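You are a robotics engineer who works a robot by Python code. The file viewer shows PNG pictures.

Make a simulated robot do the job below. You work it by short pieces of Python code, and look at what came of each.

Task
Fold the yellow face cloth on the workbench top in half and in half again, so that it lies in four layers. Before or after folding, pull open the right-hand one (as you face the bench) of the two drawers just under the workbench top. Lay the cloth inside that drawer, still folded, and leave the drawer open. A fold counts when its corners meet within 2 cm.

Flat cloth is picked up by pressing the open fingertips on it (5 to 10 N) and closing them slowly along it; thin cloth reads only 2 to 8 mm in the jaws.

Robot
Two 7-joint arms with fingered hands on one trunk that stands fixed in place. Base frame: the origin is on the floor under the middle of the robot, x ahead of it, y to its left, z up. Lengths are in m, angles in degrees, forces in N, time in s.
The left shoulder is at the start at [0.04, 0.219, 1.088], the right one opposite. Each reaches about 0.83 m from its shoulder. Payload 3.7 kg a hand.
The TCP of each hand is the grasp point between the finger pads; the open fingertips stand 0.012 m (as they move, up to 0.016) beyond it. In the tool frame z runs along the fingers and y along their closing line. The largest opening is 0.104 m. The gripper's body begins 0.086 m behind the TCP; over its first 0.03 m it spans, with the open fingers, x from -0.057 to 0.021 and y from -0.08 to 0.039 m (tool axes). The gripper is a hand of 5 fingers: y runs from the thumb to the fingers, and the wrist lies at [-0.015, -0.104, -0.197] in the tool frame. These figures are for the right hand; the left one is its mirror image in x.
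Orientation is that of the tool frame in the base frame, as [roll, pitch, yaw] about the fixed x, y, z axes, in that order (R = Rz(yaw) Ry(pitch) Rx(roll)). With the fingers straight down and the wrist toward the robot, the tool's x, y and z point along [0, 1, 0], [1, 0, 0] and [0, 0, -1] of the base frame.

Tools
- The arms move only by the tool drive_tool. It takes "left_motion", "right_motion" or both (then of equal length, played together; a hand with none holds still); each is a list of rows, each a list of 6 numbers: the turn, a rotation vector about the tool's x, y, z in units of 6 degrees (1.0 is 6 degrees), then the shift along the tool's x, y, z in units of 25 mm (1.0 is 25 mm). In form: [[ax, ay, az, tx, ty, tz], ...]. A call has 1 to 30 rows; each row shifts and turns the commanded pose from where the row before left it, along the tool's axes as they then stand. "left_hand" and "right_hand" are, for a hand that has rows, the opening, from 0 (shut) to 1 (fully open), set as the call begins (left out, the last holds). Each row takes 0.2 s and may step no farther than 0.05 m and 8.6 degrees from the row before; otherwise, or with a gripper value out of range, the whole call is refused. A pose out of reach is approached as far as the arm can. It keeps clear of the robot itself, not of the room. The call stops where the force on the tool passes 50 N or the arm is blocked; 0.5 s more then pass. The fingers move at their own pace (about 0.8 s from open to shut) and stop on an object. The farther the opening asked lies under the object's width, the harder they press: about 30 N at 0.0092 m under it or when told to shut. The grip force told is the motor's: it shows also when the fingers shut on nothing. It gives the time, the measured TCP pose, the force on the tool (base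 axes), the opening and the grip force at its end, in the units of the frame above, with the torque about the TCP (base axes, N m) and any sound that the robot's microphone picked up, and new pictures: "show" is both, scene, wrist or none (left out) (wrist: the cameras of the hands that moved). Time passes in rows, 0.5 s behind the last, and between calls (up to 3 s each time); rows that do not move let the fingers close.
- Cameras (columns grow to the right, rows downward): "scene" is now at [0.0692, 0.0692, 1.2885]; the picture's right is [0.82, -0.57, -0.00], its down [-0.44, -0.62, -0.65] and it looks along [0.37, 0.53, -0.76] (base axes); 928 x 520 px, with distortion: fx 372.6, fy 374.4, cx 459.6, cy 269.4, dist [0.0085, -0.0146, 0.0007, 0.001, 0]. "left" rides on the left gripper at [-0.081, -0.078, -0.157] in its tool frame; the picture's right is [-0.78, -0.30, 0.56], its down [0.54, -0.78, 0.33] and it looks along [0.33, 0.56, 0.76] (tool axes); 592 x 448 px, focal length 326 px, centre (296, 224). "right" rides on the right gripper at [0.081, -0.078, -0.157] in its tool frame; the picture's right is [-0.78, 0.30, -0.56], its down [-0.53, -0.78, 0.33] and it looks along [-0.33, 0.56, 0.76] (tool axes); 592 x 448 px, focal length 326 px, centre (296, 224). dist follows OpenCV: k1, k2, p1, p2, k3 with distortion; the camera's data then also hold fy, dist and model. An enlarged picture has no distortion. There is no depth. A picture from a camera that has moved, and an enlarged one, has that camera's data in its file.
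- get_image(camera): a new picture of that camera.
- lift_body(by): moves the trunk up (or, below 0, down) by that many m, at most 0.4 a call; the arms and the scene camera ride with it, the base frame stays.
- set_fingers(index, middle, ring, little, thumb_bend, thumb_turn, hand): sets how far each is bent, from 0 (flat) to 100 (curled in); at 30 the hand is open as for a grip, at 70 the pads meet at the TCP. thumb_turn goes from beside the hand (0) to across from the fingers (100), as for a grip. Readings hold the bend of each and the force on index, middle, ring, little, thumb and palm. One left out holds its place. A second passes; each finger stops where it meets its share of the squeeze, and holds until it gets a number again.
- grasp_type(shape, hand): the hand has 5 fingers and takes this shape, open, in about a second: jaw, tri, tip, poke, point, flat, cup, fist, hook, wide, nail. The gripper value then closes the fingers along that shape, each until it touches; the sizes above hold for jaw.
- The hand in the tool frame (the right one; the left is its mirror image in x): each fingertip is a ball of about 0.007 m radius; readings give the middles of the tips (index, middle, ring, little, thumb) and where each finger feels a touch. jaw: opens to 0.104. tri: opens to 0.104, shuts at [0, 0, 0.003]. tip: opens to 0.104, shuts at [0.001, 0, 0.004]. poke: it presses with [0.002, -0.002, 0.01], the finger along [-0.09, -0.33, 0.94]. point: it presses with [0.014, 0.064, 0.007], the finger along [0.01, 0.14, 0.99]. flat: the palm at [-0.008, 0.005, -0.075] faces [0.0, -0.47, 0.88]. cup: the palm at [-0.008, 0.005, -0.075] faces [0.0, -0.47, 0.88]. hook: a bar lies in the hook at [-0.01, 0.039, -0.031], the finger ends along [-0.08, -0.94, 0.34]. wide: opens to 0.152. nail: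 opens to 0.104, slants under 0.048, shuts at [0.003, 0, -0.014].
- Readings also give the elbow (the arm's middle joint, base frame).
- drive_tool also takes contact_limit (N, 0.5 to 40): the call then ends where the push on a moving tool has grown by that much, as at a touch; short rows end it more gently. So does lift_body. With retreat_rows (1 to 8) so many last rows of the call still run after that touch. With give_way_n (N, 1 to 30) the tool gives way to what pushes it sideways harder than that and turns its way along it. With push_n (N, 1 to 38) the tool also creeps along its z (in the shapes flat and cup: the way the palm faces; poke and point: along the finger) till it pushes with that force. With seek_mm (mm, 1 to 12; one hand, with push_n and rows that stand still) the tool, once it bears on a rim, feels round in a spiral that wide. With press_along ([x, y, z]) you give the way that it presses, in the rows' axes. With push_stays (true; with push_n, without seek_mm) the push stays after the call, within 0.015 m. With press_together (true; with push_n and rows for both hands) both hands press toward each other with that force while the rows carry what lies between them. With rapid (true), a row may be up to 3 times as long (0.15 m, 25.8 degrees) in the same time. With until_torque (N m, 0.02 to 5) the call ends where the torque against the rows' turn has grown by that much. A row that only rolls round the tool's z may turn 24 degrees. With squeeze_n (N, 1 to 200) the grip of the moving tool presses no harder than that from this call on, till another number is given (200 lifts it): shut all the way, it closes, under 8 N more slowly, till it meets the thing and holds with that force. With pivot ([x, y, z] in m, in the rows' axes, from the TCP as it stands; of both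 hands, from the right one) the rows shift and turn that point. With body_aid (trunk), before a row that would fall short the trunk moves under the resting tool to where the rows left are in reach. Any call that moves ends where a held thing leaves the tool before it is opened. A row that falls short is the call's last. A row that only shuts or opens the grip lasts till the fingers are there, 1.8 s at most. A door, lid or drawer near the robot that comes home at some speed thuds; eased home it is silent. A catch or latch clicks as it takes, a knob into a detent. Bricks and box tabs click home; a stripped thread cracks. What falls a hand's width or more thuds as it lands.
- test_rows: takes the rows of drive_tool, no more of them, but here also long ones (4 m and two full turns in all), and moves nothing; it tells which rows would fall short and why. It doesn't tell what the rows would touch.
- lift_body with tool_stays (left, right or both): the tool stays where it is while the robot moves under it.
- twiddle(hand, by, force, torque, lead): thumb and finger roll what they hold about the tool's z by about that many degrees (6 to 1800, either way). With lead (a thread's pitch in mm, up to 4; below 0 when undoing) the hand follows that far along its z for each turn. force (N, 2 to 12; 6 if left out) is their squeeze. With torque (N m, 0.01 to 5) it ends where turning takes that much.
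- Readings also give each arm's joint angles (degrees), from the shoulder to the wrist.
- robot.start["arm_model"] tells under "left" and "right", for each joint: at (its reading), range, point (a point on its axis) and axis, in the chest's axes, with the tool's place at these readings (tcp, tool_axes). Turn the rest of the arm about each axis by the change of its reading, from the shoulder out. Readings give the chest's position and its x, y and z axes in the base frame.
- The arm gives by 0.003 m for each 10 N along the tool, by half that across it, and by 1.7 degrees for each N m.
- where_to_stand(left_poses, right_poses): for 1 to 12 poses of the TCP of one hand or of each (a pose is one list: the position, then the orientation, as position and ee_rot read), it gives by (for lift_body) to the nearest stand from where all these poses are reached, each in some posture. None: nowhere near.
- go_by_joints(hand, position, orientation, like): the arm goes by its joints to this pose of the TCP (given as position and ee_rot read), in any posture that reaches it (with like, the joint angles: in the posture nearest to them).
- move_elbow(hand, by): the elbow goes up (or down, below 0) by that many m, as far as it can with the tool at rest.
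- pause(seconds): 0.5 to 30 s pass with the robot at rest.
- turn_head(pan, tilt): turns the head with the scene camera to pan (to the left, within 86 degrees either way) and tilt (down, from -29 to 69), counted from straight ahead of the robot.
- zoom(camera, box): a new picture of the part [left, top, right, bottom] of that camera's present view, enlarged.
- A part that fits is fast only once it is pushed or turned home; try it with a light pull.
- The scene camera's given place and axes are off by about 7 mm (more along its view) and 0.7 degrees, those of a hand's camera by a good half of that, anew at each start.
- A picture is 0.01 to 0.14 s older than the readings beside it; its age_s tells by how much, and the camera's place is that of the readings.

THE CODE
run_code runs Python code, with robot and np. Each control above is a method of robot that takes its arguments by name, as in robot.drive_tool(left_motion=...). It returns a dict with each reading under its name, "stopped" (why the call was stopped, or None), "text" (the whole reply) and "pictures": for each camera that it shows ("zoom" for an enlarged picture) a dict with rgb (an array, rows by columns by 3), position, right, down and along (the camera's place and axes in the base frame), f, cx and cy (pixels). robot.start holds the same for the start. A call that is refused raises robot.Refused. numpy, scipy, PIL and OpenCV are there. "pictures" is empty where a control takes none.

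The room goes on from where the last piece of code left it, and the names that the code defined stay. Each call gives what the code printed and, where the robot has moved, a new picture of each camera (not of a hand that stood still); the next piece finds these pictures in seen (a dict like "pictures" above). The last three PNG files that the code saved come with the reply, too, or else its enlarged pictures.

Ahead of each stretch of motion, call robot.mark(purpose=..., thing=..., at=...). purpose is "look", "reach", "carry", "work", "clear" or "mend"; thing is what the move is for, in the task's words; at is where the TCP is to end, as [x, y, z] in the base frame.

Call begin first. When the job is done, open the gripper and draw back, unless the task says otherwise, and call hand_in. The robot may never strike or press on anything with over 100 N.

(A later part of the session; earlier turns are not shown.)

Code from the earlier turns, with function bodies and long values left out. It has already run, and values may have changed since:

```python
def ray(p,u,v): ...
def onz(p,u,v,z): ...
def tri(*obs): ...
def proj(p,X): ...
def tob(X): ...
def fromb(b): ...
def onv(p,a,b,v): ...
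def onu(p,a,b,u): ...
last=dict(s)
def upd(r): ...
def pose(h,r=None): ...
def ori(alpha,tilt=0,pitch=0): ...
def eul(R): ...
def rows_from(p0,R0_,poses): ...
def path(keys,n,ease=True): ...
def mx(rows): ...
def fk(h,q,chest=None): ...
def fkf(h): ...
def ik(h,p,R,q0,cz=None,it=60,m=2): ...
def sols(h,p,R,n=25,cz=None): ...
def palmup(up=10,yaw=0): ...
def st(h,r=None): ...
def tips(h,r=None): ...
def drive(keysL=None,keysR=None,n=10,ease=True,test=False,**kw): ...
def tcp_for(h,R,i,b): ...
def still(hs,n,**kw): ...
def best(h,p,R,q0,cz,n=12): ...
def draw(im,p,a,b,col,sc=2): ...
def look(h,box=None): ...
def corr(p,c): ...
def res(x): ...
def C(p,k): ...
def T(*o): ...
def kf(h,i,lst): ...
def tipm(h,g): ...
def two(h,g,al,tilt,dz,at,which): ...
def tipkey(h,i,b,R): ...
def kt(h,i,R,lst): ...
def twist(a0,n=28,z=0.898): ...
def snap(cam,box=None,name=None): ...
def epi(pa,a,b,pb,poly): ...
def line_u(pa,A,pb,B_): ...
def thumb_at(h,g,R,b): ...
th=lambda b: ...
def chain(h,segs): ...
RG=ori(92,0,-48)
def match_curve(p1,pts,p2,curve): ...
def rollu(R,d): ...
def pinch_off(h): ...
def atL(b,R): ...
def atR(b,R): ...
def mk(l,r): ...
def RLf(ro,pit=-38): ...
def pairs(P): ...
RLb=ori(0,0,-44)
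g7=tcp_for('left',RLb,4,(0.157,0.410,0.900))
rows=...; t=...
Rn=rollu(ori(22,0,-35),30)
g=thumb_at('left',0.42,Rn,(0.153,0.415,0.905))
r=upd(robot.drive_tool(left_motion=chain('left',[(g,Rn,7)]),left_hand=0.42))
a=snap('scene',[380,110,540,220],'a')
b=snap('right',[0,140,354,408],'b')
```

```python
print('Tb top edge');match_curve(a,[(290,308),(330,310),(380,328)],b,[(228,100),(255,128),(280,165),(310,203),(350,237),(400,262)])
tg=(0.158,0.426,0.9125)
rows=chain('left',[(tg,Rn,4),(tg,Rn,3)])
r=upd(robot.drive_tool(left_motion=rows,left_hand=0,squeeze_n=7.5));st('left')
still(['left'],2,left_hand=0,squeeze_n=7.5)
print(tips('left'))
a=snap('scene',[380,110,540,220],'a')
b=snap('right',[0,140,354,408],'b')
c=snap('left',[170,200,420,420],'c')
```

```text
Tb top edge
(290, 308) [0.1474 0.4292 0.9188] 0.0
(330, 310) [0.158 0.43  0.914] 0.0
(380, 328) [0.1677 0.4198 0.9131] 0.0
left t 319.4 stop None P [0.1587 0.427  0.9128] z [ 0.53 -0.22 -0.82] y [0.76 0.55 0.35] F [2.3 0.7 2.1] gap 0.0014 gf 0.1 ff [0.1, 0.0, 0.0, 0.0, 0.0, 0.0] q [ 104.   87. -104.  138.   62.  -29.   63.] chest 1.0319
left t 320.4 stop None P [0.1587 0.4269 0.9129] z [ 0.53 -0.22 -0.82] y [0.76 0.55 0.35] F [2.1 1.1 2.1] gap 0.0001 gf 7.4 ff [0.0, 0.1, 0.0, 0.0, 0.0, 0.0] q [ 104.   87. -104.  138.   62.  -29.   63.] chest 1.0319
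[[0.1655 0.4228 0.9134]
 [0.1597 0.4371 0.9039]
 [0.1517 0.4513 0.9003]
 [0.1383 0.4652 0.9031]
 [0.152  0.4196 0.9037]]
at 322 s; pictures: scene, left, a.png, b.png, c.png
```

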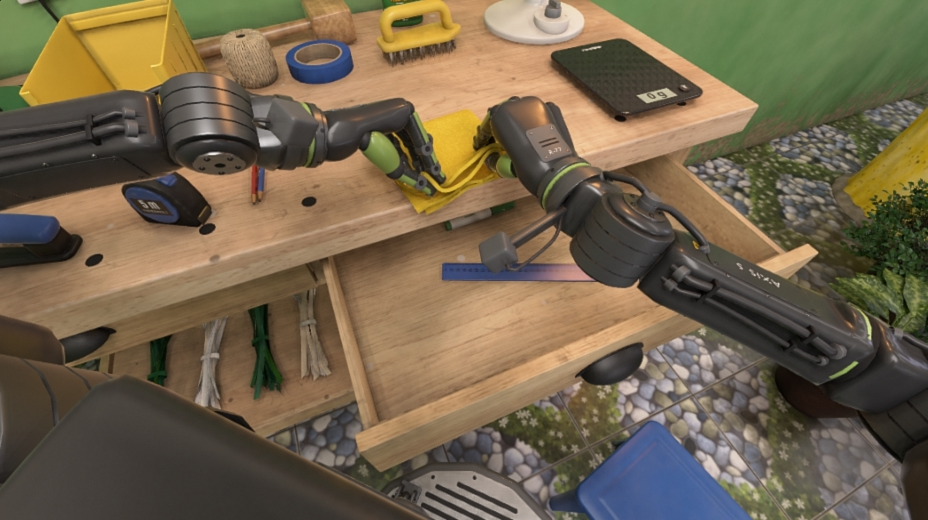

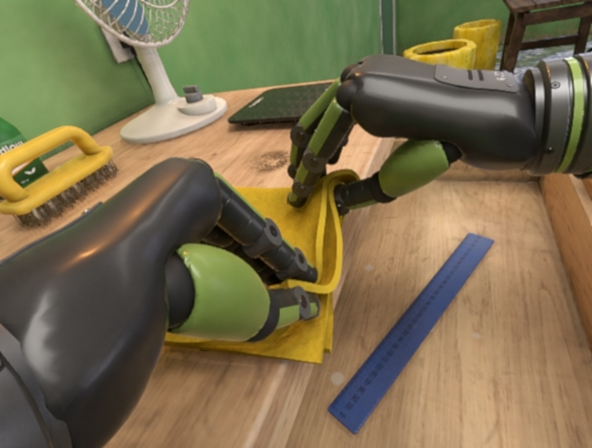

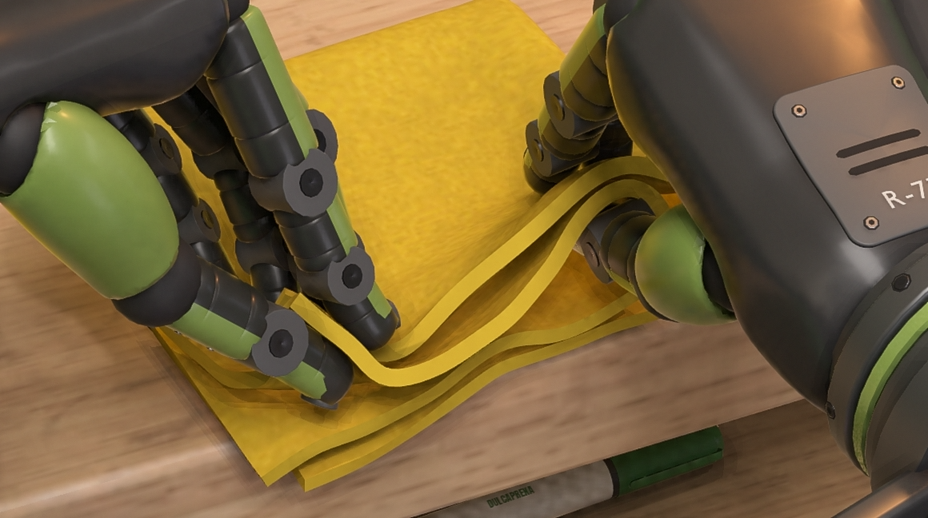

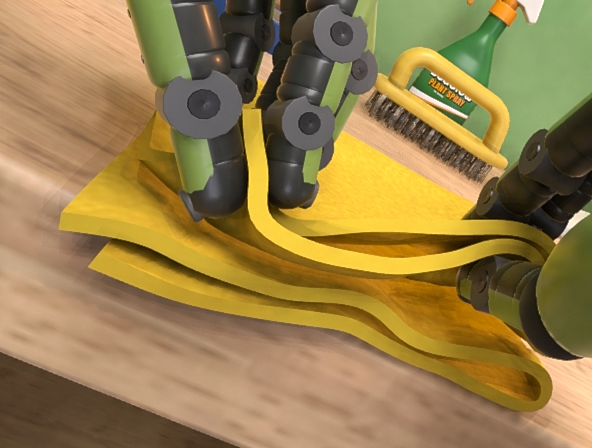

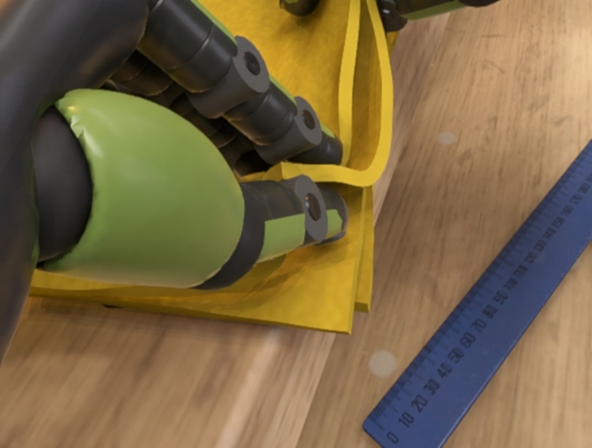

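```python
f=np.array(last['left_fingertips'],float);oL=((f[0]+f[1])/2+f[4])/2;oR=pinch_off('right')
pL,QL=pose('left');pR,QR=pose('right');print(tob(pL+QL@oL),tob(pR+QR@oR))
print('Tb corner',T((a,292,297),(b,252,110),(c,283,170)))
RLm=rollu(ori(14,0,-36),26)
kL,kR=mk([(0.4,(0.157,0.430,0.928),Rn),(1,(0.156,0.462,0.968),RLm)],[(0.4,(0.237,0.453,0.932),ori(92,0,-48)),(1,(0.236,0.482,0.966),ori(92,0,-41))])
robot.mark(purpose='work',thing='yellow face cloth',at=list(fromb((0.155,0.44,0.91))))
a_={h+'_motion':rows_from(*pose(h),path([(0,*pose(h))]+[(t,fromb(b_),R) for t,b_,R in k],8,True)) for h,k in (('left',kL),('right',kR))}
t=robot.test_rows(**a_)['text'].split('\n')[0];print(t)
if t.startswith('every'):
    drive(keysL=kL,keysR=kR,n=8)
    print(tob(np.array(last['left_elbow'])),tob(np.array(last['right_elbow'])))
    a=snap('scene',[360,70,560,220],'a')
    b=snap('right',[0,140,354,408],'b')
```

```text
[0.1573 0.4248 0.9062] [0.237  0.4466 0.916 ]
Tb corner (array([0.1483, 0.4256, 0.9238]), [0.0014, 0.0015, 0.0017])
every row is in reach
left t 324.9 stop None P [0.1563 0.4639 0.9744] z [ 0.57 -0.23 -0.79] y [0.78 0.44 0.44] F [-0.6  0.2  0.3] gap 0.0001 gf 7.8 ff [0.0, 0.0, 0.1, 0.1, 0.0, 0.1] q [108.  88. -98. 128.  96. -29.  28.] chest 1.0319
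right t 324.9 stop None P [0.2351 0.4829 0.9719] z [-0.03  0.65 -0.76] y [-0.03  0.76  0.65] F [-0.4 -0.4  0. ] gap 0.0004 gf 7.1 ff [0.1, 0.0, 0.0, 0.0, 0.1, 0.0] q [ 81.  14. -77. 104.  24. -48.  61.] chest 1.0319
["left joints allow a turn about the tool's z of: [0.0, -180.0]", "right joints allow a turn about the tool's z of: [140.0, -120.0]"]
[-0.3299  0.4292  1.0363] [0.4426 0.0556 0.9903]
at 326 s; pictures: scene, right, left, a.png, b.png
```

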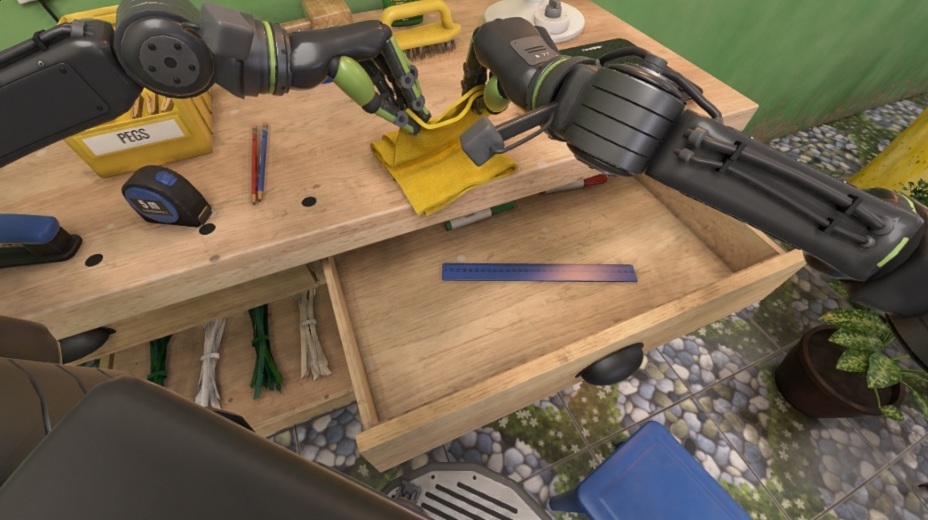

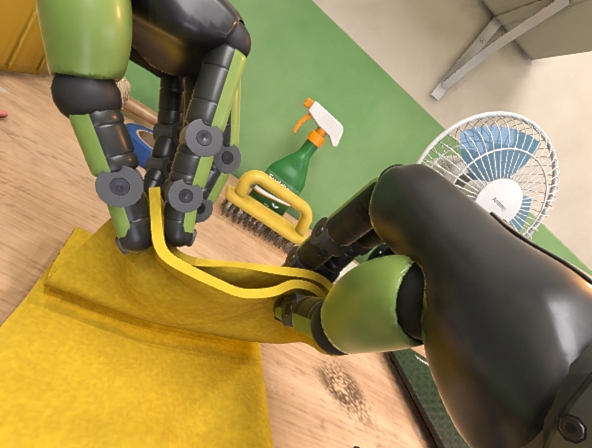

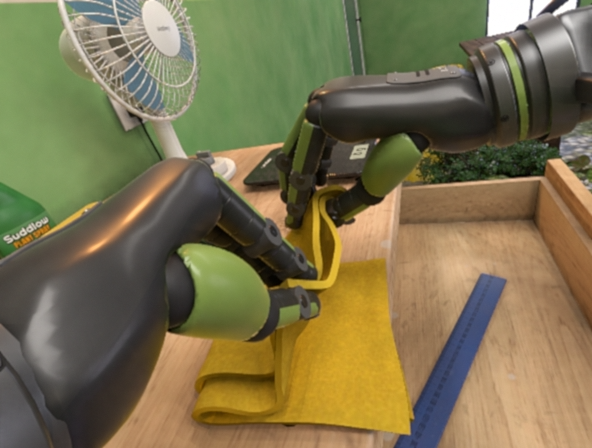

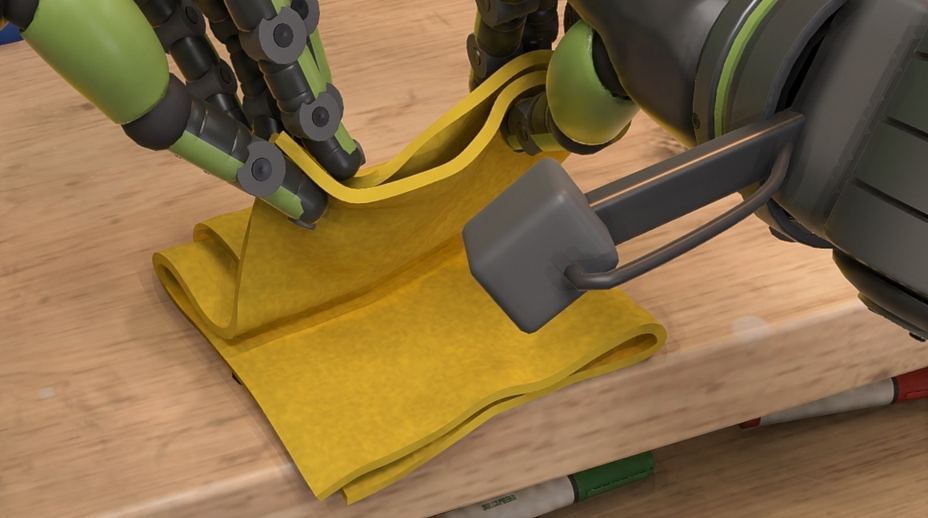

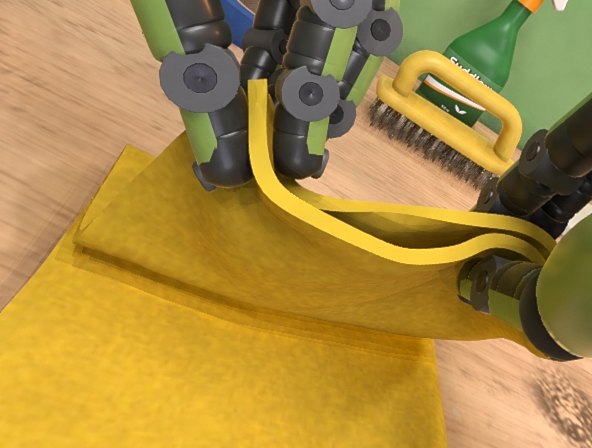

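```python
print('Ta',tob(onz(a,319,497,0.883)),'Ba',tob(onz(a,347,501,0.879)))
RLt=rollu(ori(12,0,-36),38)
kL,kR=mk([(0.5,(0.153,0.522,1.001),rollu(ori(13,0,-36),32)),(1,(0.151,0.582,1.006),RLt)],[(0.5,(0.236,0.542,0.991),ori(92,0,-32)),(1,(0.235,0.602,0.991),ori(92,0,-25))])
a_={h+'_motion':rows_from(*pose(h),path([(0,*pose(h))]+[(t,fromb(b_),R) for t,b_,R in k],10,True)) for h,k in (('left',kL),('right',kR))}
t=robot.test_rows(**a_)['text'].split('\n')[0];print(t)
if t.startswith('every'):
    drive(keysL=kL,keysR=kR,n=10)
    print(tob(np.array(last['left_elbow'])),tob(np.array(last['right_elbow'])))
    a=snap('scene',[340,40,560,220],'a')
```

```text
Ta [0.1296 0.4064 0.883 ] Ba [0.1391 0.4046 0.879 ]
every row is in reach
left t 332.2 stop None P [0.1527 0.5853 1.0114] z [ 0.57 -0.4  -0.72] y [0.79 0.49 0.36] F [-0.7  0.3  0.7] gap 0.0001 gf 7.0 ff [0.0, 0.0, 0.0, 0.0, 0.0, 0.1] q [107.  78. -97.  92. 140. -44.  -9.] chest 1.033
right t 332.2 stop None P [0.2323 0.602  0.996 ] z [-0.02  0.42 -0.91] y [-0.03  0.91  0.42] F [0.4 0.1 0. ] gap 0.0004 gf 7.4 ff [0.1, 0.0, 0.0, 0.1, 0.1, 0.0] q [ 98. -11. -82.  54.  68. -42.  28.] chest 1.033
["left joints allow a turn about the tool's z of: [90.0, -160.0]", "right joints allow a turn about the tool's z of: [40.0, -30.0]"]
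[-0.2842  0.4586  1.0561] [0.3424 0.1448 1.081 ]
at 333 s; pictures: scene, right, left, a.png
```

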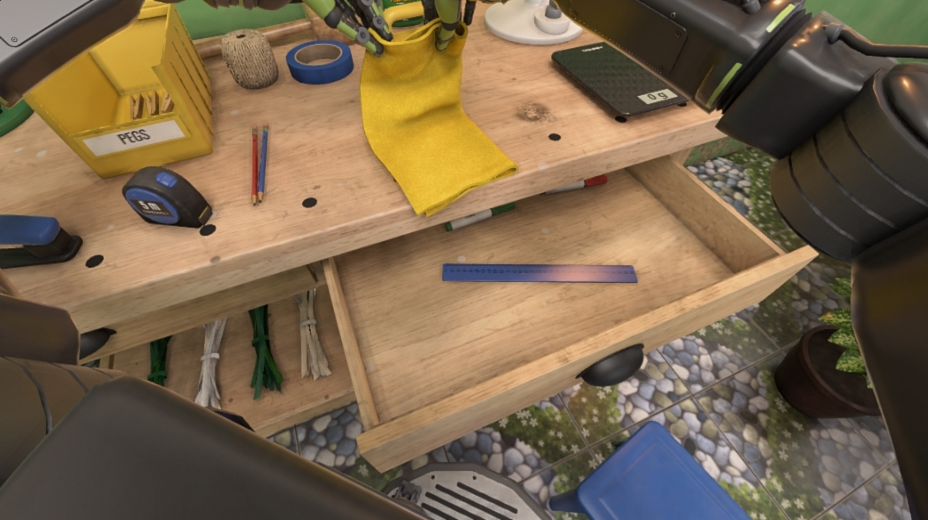

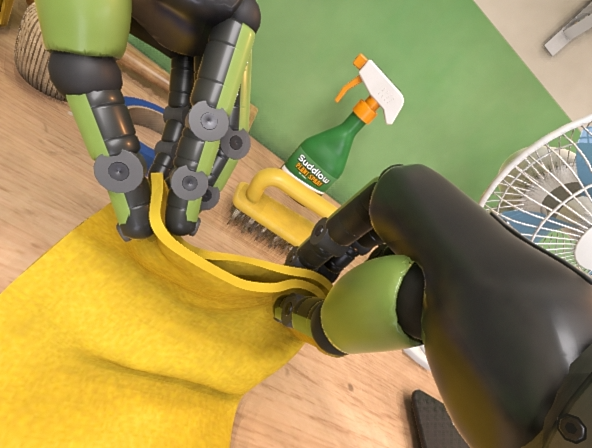

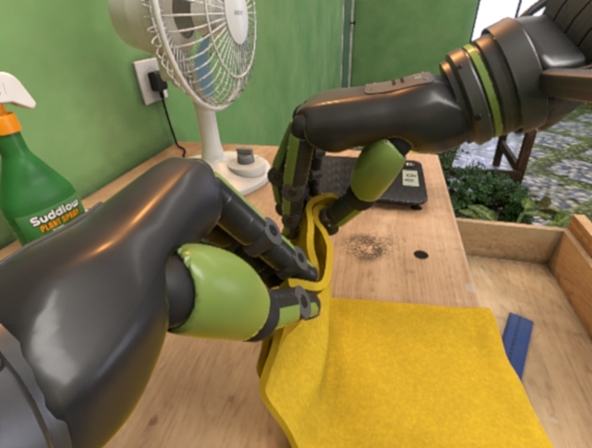

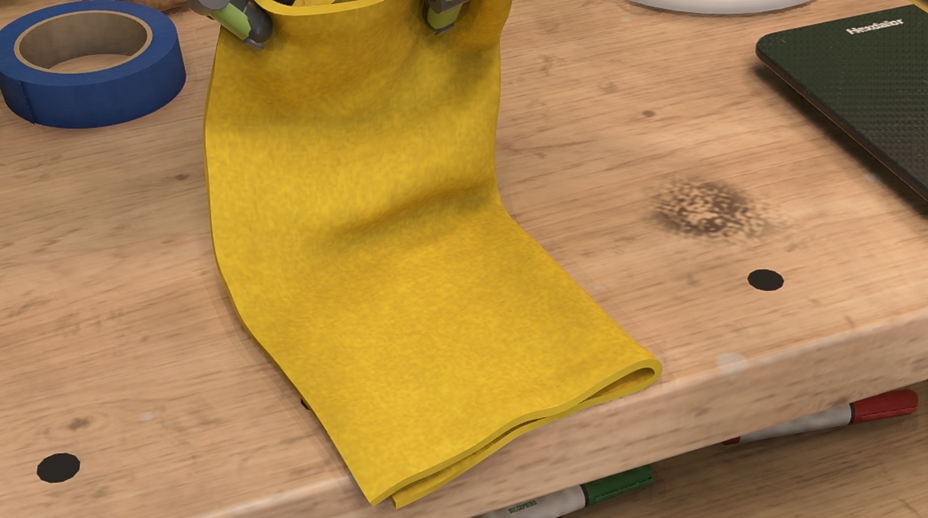

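```python
def RLg(al,ro): return rollu(ori(al,0,-37),ro)
kL,kR=mk([(0.33,(0.151,0.503,0.996),RLg(12,30)),(0.62,(0.152,0.455,0.964),RLg(10,20)),(0.85,(0.152,0.432,0.931),RLg(8,12)),(1,(0.152,0.425,0.911),RLg(7,8))],
         [(0.33,(0.235,0.532,0.982),ori(92,0,-34)),(0.62,(0.236,0.491,0.955),ori(92,0,-43)),(0.85,(0.236,0.470,0.929),ori(92,0,-49)),(1,(0.236,0.4635,0.914),ori(92,0,-52))])
a_={h+'_motion':rows_from(*pose(h),path([(0,*pose(h))]+[(t,fromb(b_),R) for t,b_,R in k],18,True)) for h,k in (('left',kL),('right',kR))}
t=robot.test_rows(**a_)['text'].split('\n')[0];print(t)
if t.startswith('every'):
    drive(keysL=kL,keysR=kR,n=18)
    print(tob(np.array(last['left_elbow'])),tob(np.array(last['right_elbow'])))
    pL,QL=pose('left');pR,QR=pose('right');print(tob(pL+QL@oL),tob(pR+QR@oR))
    a=snap('scene',[360,100,540,225],'a')
    b=snap('right',[0,180,354,448],'b')
    c=snap('left',[120,200,420,448],'c')
```

```text
every row is in reach
left t 340.3 stop None P [0.1527 0.4229 0.9186] z [ 0.6  -0.04 -0.8 ] y [0.79 0.18 0.58] F [ 0.4  0.9 -0.4] gap 0.0001 gf 7.4 ff [0.1, 0.1, 0.0, 0.1, 0.0, 0.0] q [ 100.   91. -104.  138.   62.  -15.   34.] chest 1.0332
right t 340.3 stop None P [0.2357 0.4633 0.9197] z [-0.02  0.79 -0.62] y [-0.02  0.62  0.79] F [-1.8  0.   0.4] gap 0.0004 gf 7.6 ff [0.0, 0.0, 0.0, 0.1, 0.0, 0.0] q [ 67.  18. -80. 110.  -7. -42.  74.] chest 1.0332
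["left joints allow a turn about the tool's z of: [0.0, 0.0]", "right joints allow a turn about the tool's z of: [80.0, -200.0]"]
[-0.3417  0.4166  1.0291] [0.4382 0.0166 0.9199]
[0.1519 0.4238 0.9115] [0.2372 0.4643 0.9145]
at 342 s; pictures: scene, right, left, a.png, b.png, c.png
```

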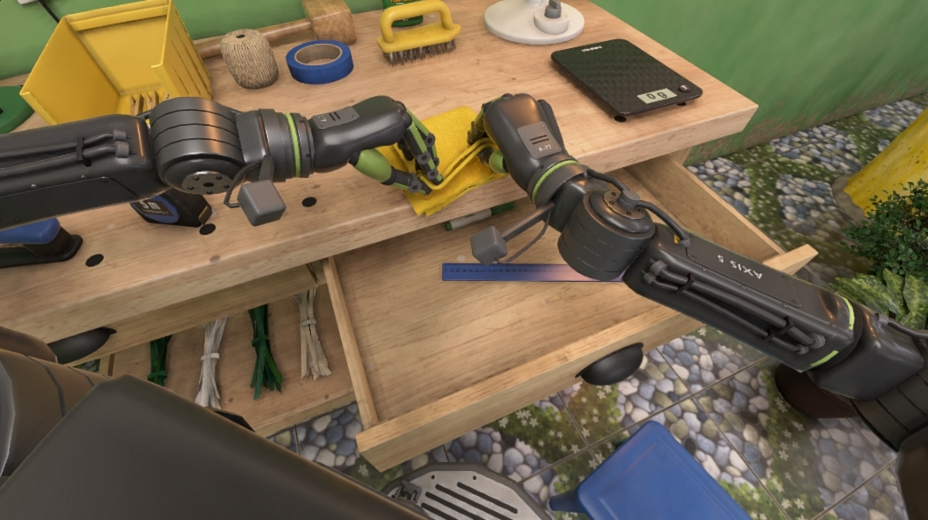

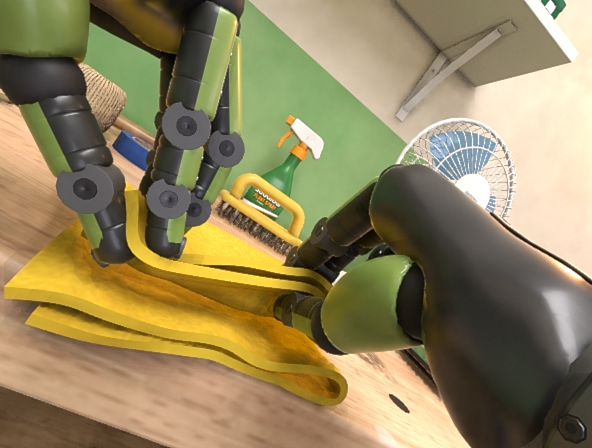

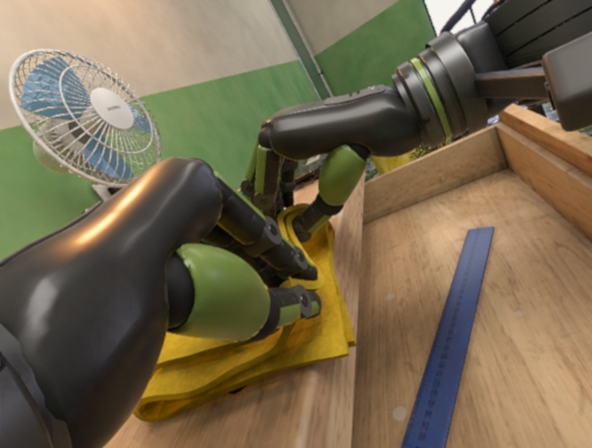

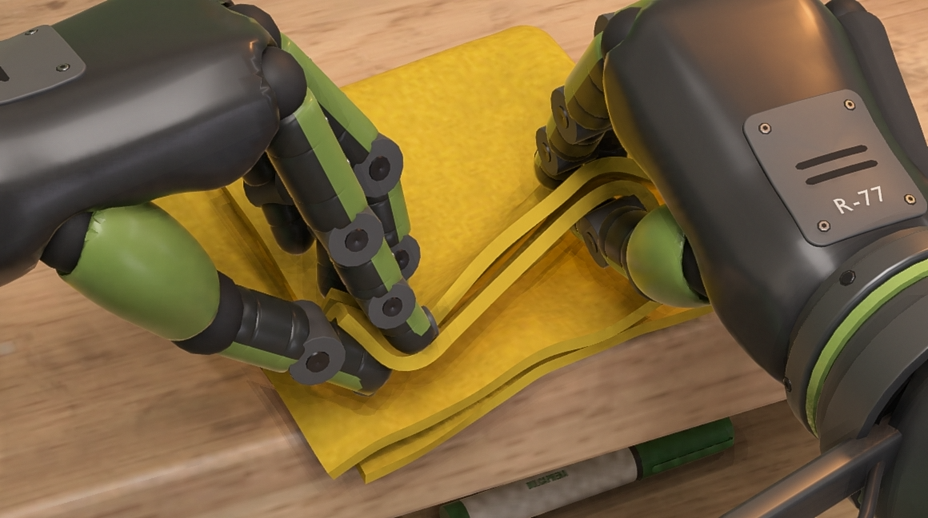

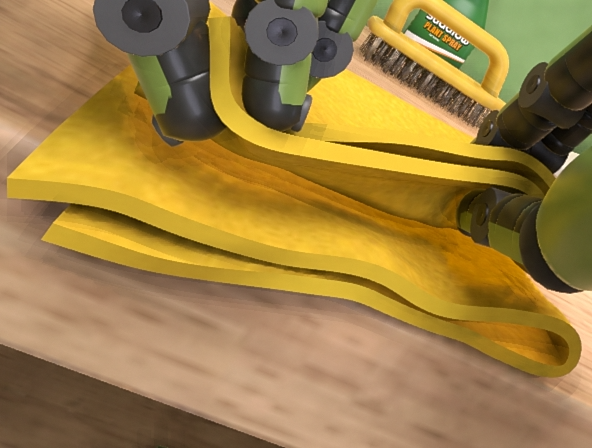

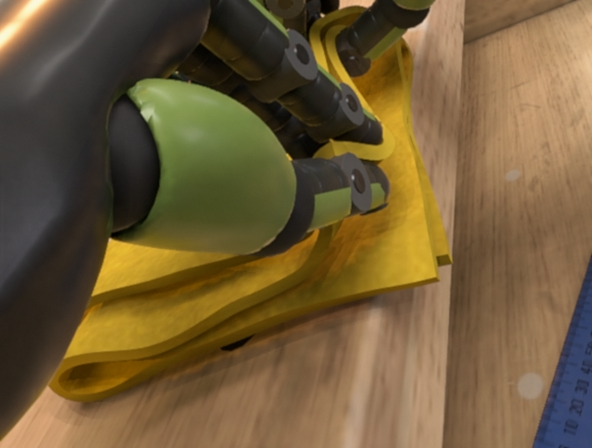

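```python
R0=RLg(7,8)
w1=thumb_at('left',0.45,R0,(0.135,0.420,0.906))
w2=thumb_at('left',0.45,ori(3,0,-35),(0.108,0.420,0.906))
rows=chain('left',[(w1,R0,2),(w2,ori(3,0,-35),3),((0.11,0.44,0.965),ori(-3,0,-24),4),((0.10,0.49,0.995),ori(-10,0,-10),4)])
t=robot.test_rows(left_motion=rows)['text'].split('\n')[0];print(t)
if t.startswith('every'):
    robot.mark(purpose='clear',thing='yellow face cloth',at=list(fromb((0.10,0.49,0.995))))
    r=upd(robot.drive_tool(left_motion=rows,left_hand=0.45));st('left');print(tob(np.array(last['left_elbow'])))
    a=snap('scene',[360,100,540,225],'a')
    b=snap('right',[0,180,354,448],'b')
    pl=snap('left',None,None);q=proj(pl,fromb((0.17,0.44,0.89)))
    c=snap('left',[q[0]-100,q[1]-76,q[0]+100,q[1]+76],'c')
```

```text
every row is in reach
left t 346.0 stop None P [0.1003 0.4902 0.9952] z [ 0.17 -0.03 -0.99] y [ 0.97 -0.17  0.17] F [-1.1 -0.1  0.2] gap 0.0464 gf 0.0 ff [0.0, 0.1, 0.0, 0.0, 0.1, 0.0] q [113.  80. -89. 110. 120. -67. -22.] chest 1.035
[-0.2963  0.4506  1.0656]
at 346 s; pictures: scene, left, a.png, b.png, c.png
```

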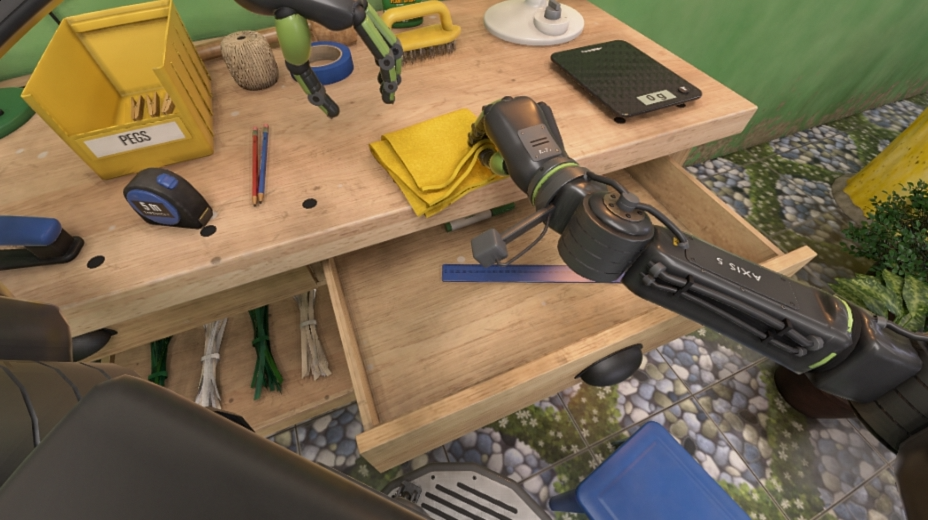

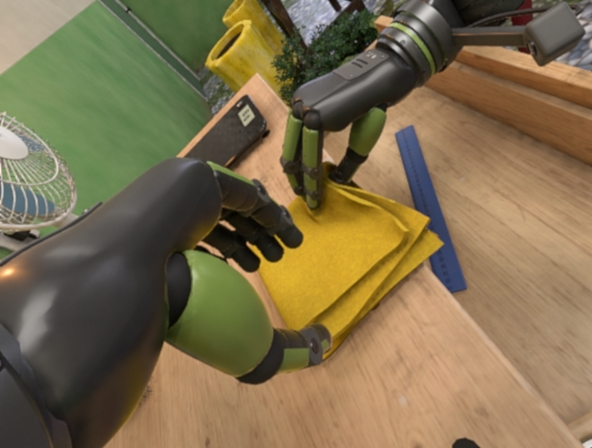

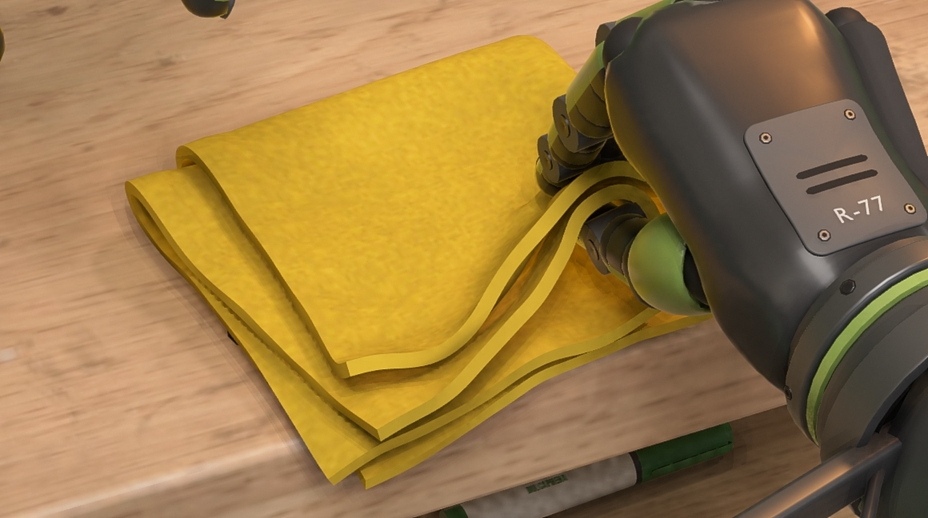

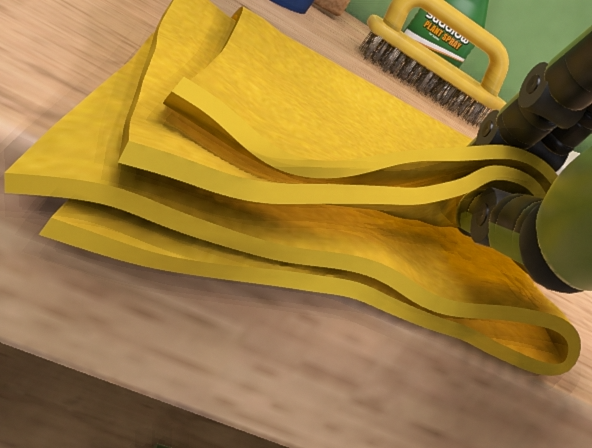

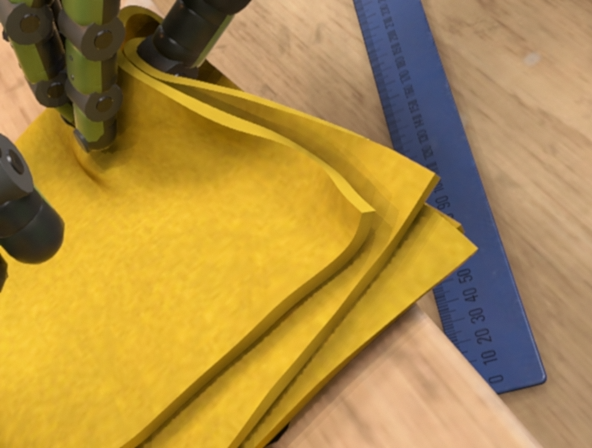

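```python
P=dict(Bb=T((a,347,369),(b,170,97),(c,366,211))[0],Tb=T((a,380,434),(b,123,153),(c,436,177))[0],Ta=T((a,333,481),(b,6,183),(c,477,248))[0],Ba=T((a,366,484),(b,44,228))[0]);pairs(P)
print('Tb edge');match_curve(a,[(440,398),(480,355),(530,305),(570,230)],b,[(123,153),(170,170),(240,193),(320,193),(400,197),(450,190),(490,175),(520,175)])
print('Bb edge');match_curve(a,[(400,360),(450,347),(490,298),(540,228)],b,[(170,97),(220,118),(265,160),(320,170),(390,165),(450,156),(500,152),(550,170)])
print('Ta edge');match_curve(a,[(430,425),(480,398),(530,365),(600,338),(645,312)],b,[(6,183),(100,190),(170,213),(250,243),(330,260),(380,268),(440,303),(500,310),(550,315),(572,335)])
print('Ba edge');match_curve(a,[(420,450),(470,420),(530,380),(600,349),(680,322)],b,[(44,228),(110,252),(190,268),(280,277),(350,289),(420,320),(490,352),(550,370),(572,355)])
print('far B',tob(onz(a,180,150,0.90)),'far T',tob(onz(a,128,185,0.893)),'far right',tob(onz(a,535,37,0.90)))
```

```text
Bb [0.143  0.4224 0.9064]
Tb [0.144  0.402  0.8993]
Ta [0.1299 0.4063 0.8821]
Ba [0.139  0.4048 0.8779]
Bb-Tb 2.0/2.2, Bb-Ta 2.1/3.2, Bb-Ba 1.8/3.4, Tb-Ta 1.5/2.3, Tb-Ba 0.6/2.2, Ta-Ba 0.9/1.0
Tb edge
(440, 398) [0.1661 0.4112 0.898 ] 0.0
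(480, 355) [0.1817 0.4184 0.9033] 0.0001
(530, 305) [0.2009 0.4254 0.9105] 0.0
(570, 230) [0.2207 0.4414 0.9204] 0.0
Bb edge
(400, 360) [0.1603 0.4289 0.9002] 0.0
(450, 347) [0.1748 0.4247 0.9036] 0.0
(490, 298) [0.1912 0.433  0.9104] 0.0
(540, 228) [0.212  0.444  0.9219] 0.0
Ta edge
(430, 425) [0.1634 0.4137 0.886 ] 0.0
(480, 398) [0.1813 0.4178 0.8869] 0.0001
(530, 365) [0.2003 0.423  0.8894] 0.0
(600, 338) [0.2267 0.4286 0.8869] 0.0001
(645, 312) [0.2418 0.4281 0.8928] 0.0
Ba edge
(420, 450) [0.1613 0.4181 0.8722] 0.0001
(470, 420) [0.1786 0.4192 0.8777] 0.0
(530, 380) [0.2014 0.4254 0.8809] 0.0001
(600, 349) [0.2299 0.4342 0.8769] 0.0001
(680, 322) [0.2589 0.4346 0.8782] 0.0
far B [0.1288 0.5558 0.9   ] far T [0.1089 0.5538 0.893 ] far right [0.2672 0.573  0.9   ]
at 346 s; pictures: none, as the robot has not moved
```

```python
pR,QR=pose('right');print(tips('right')[4])
w1=thumb_at('right',0.5,QR,(0.237,0.452,0.906))
w2=thumb_at('right',0.5,QR,(0.238,0.412,0.906))
rows=chain('right',[(w1,QR,2),(w2,QR,4),((0.27,0.345,0.945),RG,4)])
t=robot.test_rows(right_motion=rows)['text'].split('\n')[0];print(t)
if t.startswith('every'):
    robot.mark(purpose='clear',thing='yellow face cloth',at=list(fromb((0.27,0.345,0.945))))
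    r=upd(robot.drive_tool(right_motion=rows,right_hand=0.5));st('right');print(tob(np.array(last['right_elbow'])))
    a=snap('scene',[360,100,540,225],'a')
    pr=snap('right',None,None);q2=proj(pr,fromb((0.2,0.43,0.89)))
    b=snap('right',[q2[0]-125,q2[1]-95,q2[0]+125,q2[1]+95],'b')
    c=snap('left',[q[0]-110,q[1]-96,q[0]+110,q[1]+70],'c')
```

```text
[0.2379 0.4594 0.9084]
every row is in reach
right t 349.1 stop None P [0.2699 0.3451 0.9422] z [-0.03  0.74 -0.67] y [-0.02  0.67  0.75] F [0.4 0.  0. ] gap 0.0512 gf 0.1 ff [0.0, 0.0, 0.1, 0.1, 0.0, 0.0] q [ 73.  40. -80. 133.   4. -46.  74.] chest 1.0308
[ 0.4904 -0.0839  0.9608]
at 349 s; pictures: scene, right, a.png, b.png, c.png
```

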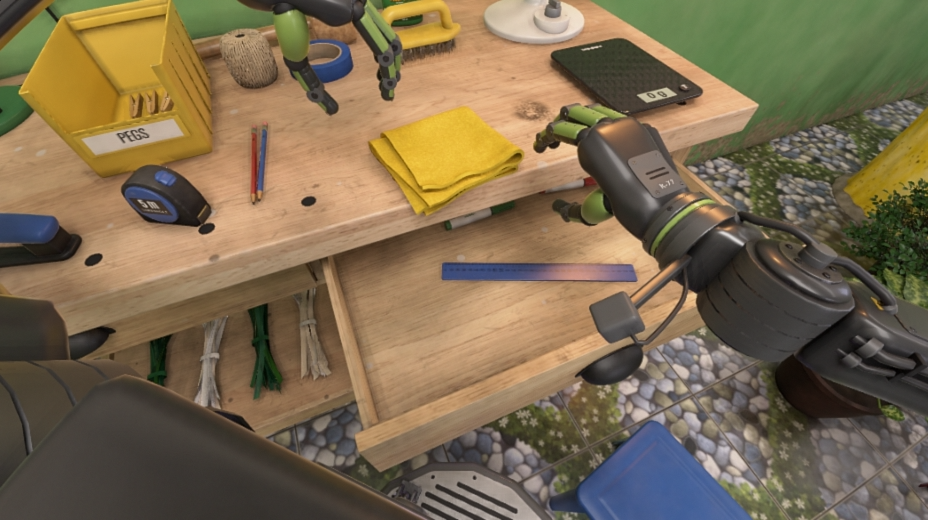

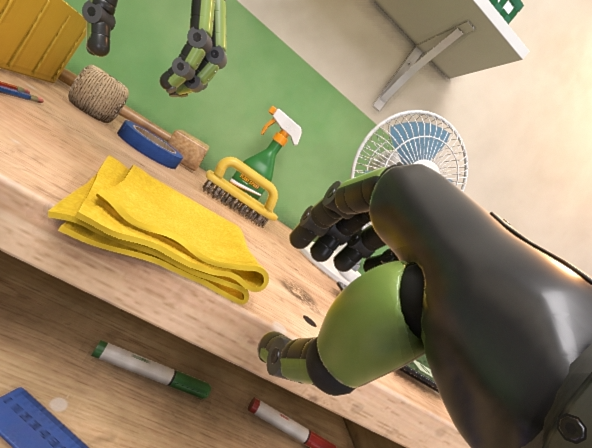

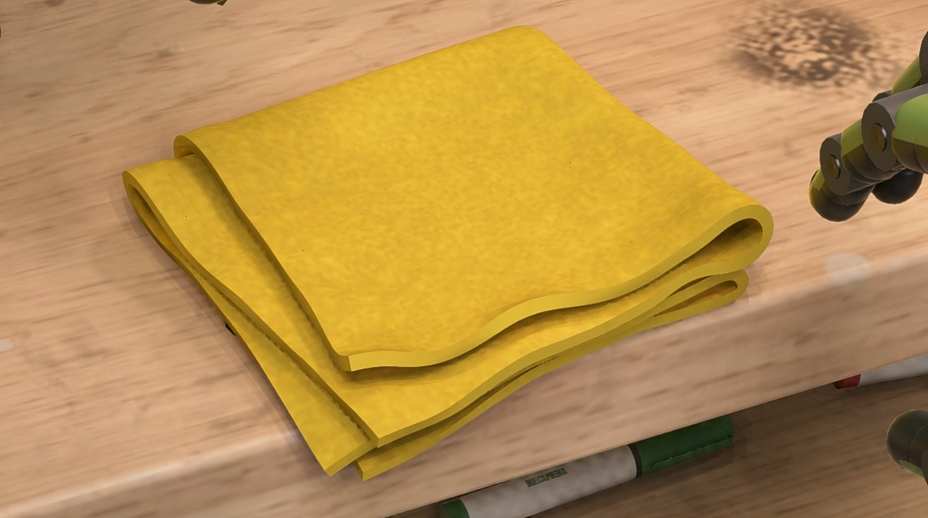

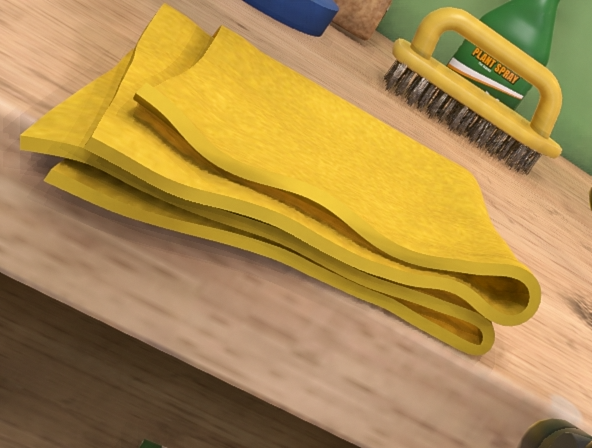

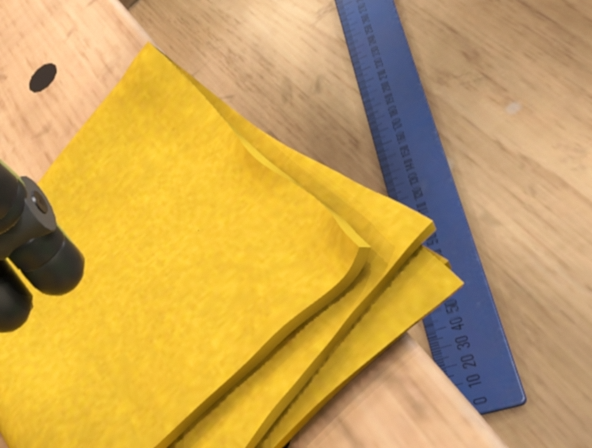

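```python
P=dict(Bb=T((a,350,363),(b,139,91),(c,363,248))[0],Tb=T((a,379,440),(b,90,143),(c,434,224))[0],Ta=T((a,332,471),(b,23,142),(c,464,284))[0],Ba=T((a,364,475),(b,48,176))[0]);pairs(P)
print('top tube',T((a,768,228),(b,536,295)),'lower tube',T((a,745,283),(b,490,335)))
print('Tb edge');match_curve(a,[(440,417),(480,393),(530,363),(600,332),(660,295),(720,270)],b,[(90,143),(140,177),(200,199),(260,216),(320,245),(380,271),(440,289),(480,306),(510,320)])
print('Bb edge');match_curve(a,[(400,360),(450,352),(490,327),(540,305),(600,295),(660,268),(720,222)],b,[(139,91),(175,122),(215,165),(260,186),(310,203),(350,228),(400,255),(450,268),(500,270),(530,278)])
print('Ta edge');match_curve(a,[(480,399),(530,372),(600,340),(660,305),(710,278)],b,[(23,142),(90,157),(150,195),(220,220),(280,238),(340,267),(400,291),(450,308),(480,320)])
print('Ba edge');match_curve(a,[(420,443),(470,412),(530,378),(600,346),(680,318)],b,[(48,176),(110,208),(180,231),(250,246),(310,268),(370,297),(420,324),(470,349)])
print('far B',tob(onz(a,178,140,0.90)),'far T',tob(onz(a,125,176,0.893)),'far right',tob(onz(a,530,27,0.90)))
```

```text
Bb [0.1438 0.4223 0.9058]
Tb [0.1444 0.402  0.893 ]
Ta [0.13   0.4072 0.8814]
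Ba [0.1392 0.4055 0.877 ]
Bb-Tb 2.0/2.4, Bb-Ta 2.1/3.2, Bb-Ba 1.7/3.4, Tb-Ta 1.5/1.9, Tb-Ba 0.6/1.7, Ta-Ba 0.9/1.0
top tube (array([0.2784, 0.4217, 0.914 ]), [0.0004, 0.0004]) lower tube (array([0.2744, 0.4237, 0.8928]), [0.0006, 0.0006])
Tb edge
(440, 417) [0.1653 0.4084 0.8892] 0.0
(480, 393) [0.1792 0.4112 0.8912] 0.0001
(530, 363) [0.1977 0.4163 0.8925] 0.0
(600, 332) [0.2224 0.4196 0.8936] 0.0001
(660, 295) [0.2459 0.4259 0.8958] 0.0
(720, 270) [0.2665 0.426  0.8989] 0.0
Bb edge
(400, 360) [0.1598 0.4261 0.8986] 0.0
(450, 352) [0.1762 0.4273 0.8952] 0.0
(490, 327) [0.1914 0.4325 0.8957] 0.0001
(540, 305) [0.2091 0.4352 0.8964] 0.0001
(600, 295) [0.2269 0.43   0.8986] 0.0001
(660, 268) [0.247  0.4297 0.9029] 0.0001
(720, 222) [0.2678 0.4319 0.9124] 0.0
Ta edge
(480, 399) [0.1808 0.4149 0.8852] 0.0
(530, 372) [0.1978 0.4163 0.8889] 0.0
(600, 340) [0.2233 0.4209 0.8892] 0.0001
(660, 305) [0.2473 0.4277 0.8901] 0.0
(710, 278) [0.2666 0.4313 0.892 ] 0.0
Ba edge
(420, 443) [0.1613 0.4162 0.8731] 0.0
(470, 412) [0.1794 0.42   0.876 ] 0.0
(530, 378) [0.2003 0.4219 0.881 ] 0.0
(600, 346) [0.2262 0.4259 0.882 ] 0.0
(680, 318) [0.2555 0.4283 0.8818] 0.0
far B [0.129  0.5557 0.9   ] far T [0.1088 0.5534 0.893 ] far right [0.266  0.5737 0.9   ]
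at 349 s; pictures: none, as the robot has not moved
```

```python
RLp=ori(-12,0,0)
kL=[(0.7,(0.19,0.503,0.945),RLp),(1,(0.195,0.503,0.922),RLp)]
drive(keysL=kL,n=7,test=True)
robot.mark(purpose='reach',thing='yellow face cloth',at=list(fromb((0.195,0.503,0.904))))
upd(robot.set_fingers(hand='left',index=52,middle=52,ring=52,little=52,thumb_bend=52,thumb_turn=100))
drive(keysL=kL,n=7)
print(tips('left'),last['left_bend'])
rows=chain('left',[((0.195,0.503,0.900),RLp,8)])
r=upd(robot.drive_tool(left_motion=rows,contact_limit=3));st('left');print(tips('left'))
a=snap('scene',[360,100,540,225],'a')
```

```text
every row is in reach
left fingertips at the last pose, as now bent (base frame): [[0.505, 0.189, 0.917], [0.519, 0.199, 0.917], [0.534, 0.208, 0.921], [0.548, 0.214, 0.933], [0.476, 0.245, 0.919]]
left t 352.5 stop None P [0.1942 0.5026 0.9217] z [-0.01 -0.   -1.  ] y [ 0.98 -0.21 -0.01] F [-0.5  0.4  0. ] gap 0.0477 gf 0.1 ff [0.1, 0.0, 0.1, 0.0, 0.0, 0.0] q [108.  59. -98.  98. 112. -61. -20.] chest 1.032
["left joints allow a turn about the tool's z of: [140.0, -200.0]"]
[[0.2224 0.4901 0.9177]
 [0.2258 0.506  0.9177]
 [0.2303 0.5235 0.9216]
 [0.2359 0.5382 0.9327]
 [0.1635 0.5102 0.9185]] [52.0, 52.0, 52.0, 52.0, 54.0, 100.0]
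left t 354.7 stop stopped in row 8 (left hand): the force on the tool changed by as much as was asked; the commanded pose now lies on the row's line, as far along as the tool got P [0.1958 0.503  0.9072] z [ 0. -0. -1.] y [ 0.98 -0.2   0.  ] F [-1.  -0.1  2.7] gap 0.0475 gf 0.1 ff [0.0, 0.0, 0.1, 0.0, 0.0, 0.0] q [106.  60. -99.  99. 111. -59. -20.] chest 1.032
[[0.2242 0.4907 0.9035]
 [0.2274 0.5066 0.9034]
 [0.2312 0.5245 0.9072]
 [0.2372 0.5389 0.9185]
 [0.1651 0.5103 0.9037]]
at 355 s; pictures: scene, left, a.png
```

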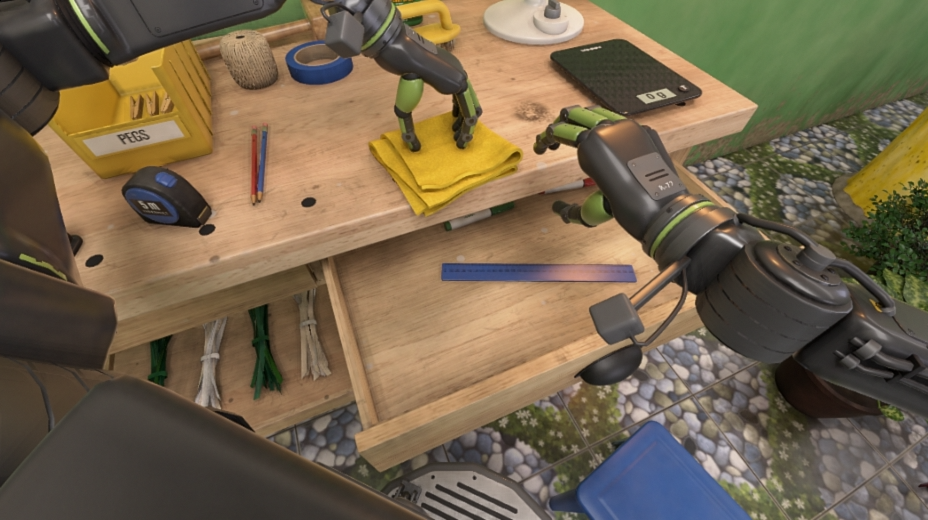

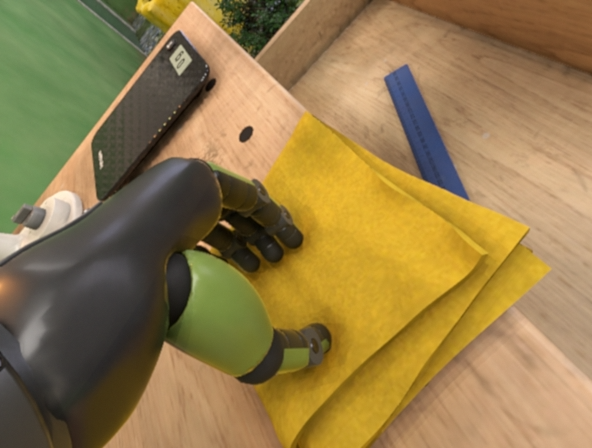

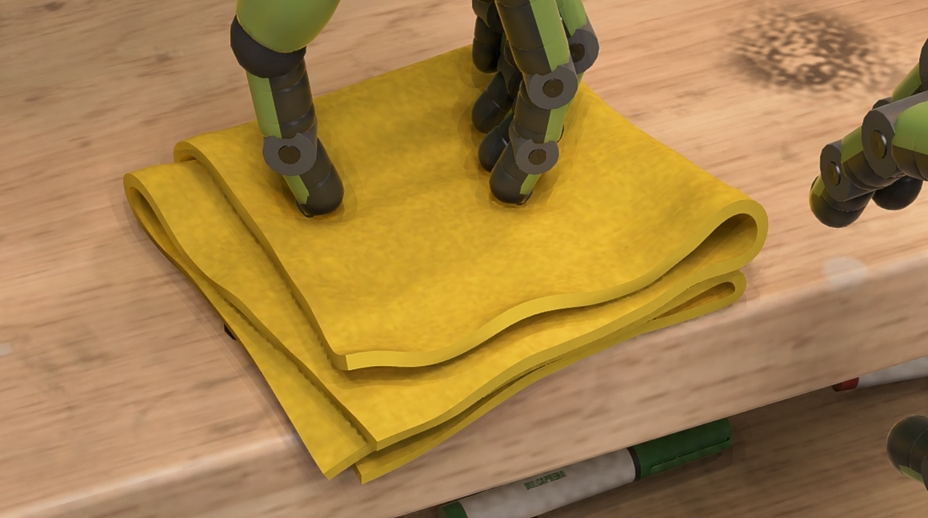

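```python
p=tob(pose('left')[0])
robot.mark(purpose='work',thing='yellow face cloth',at=list(fromb(p+np.array([0,-0.029,-0.001]))))
drive(keysL=[(0.2,p+np.array([0,-0.002,-0.001]),RLp),(1,p+np.array([0,-0.029,-0.001]),RLp)],n=8)
a=snap('scene',[365,115,545,240],'a')
pr=snap('right',None,None);q2=proj(pr,fromb((0.19,0.40,0.88)))
b=snap('right',[max(0,q2[0]-135),q2[1]-102,max(0,q2[0]-135)+270,q2[1]+102],'b')
```

```text
left t 356.8 stop None P [0.1954 0.476  0.9037] z [ 0.  0. -1.] y [ 0.98 -0.2  -0.  ] F [0.3 0.3 3.6] gap 0.0471 gf 0.0 ff [0.1, 0.0, 0.0, 0.0, 0.0, 0.0] q [107.  60. -99. 106. 108. -57. -14.] chest 1.032
["left joints allow a turn about the tool's z of: [150.0, -190.0]"]
at 357 s; pictures: scene, left, a.png, b.png
```

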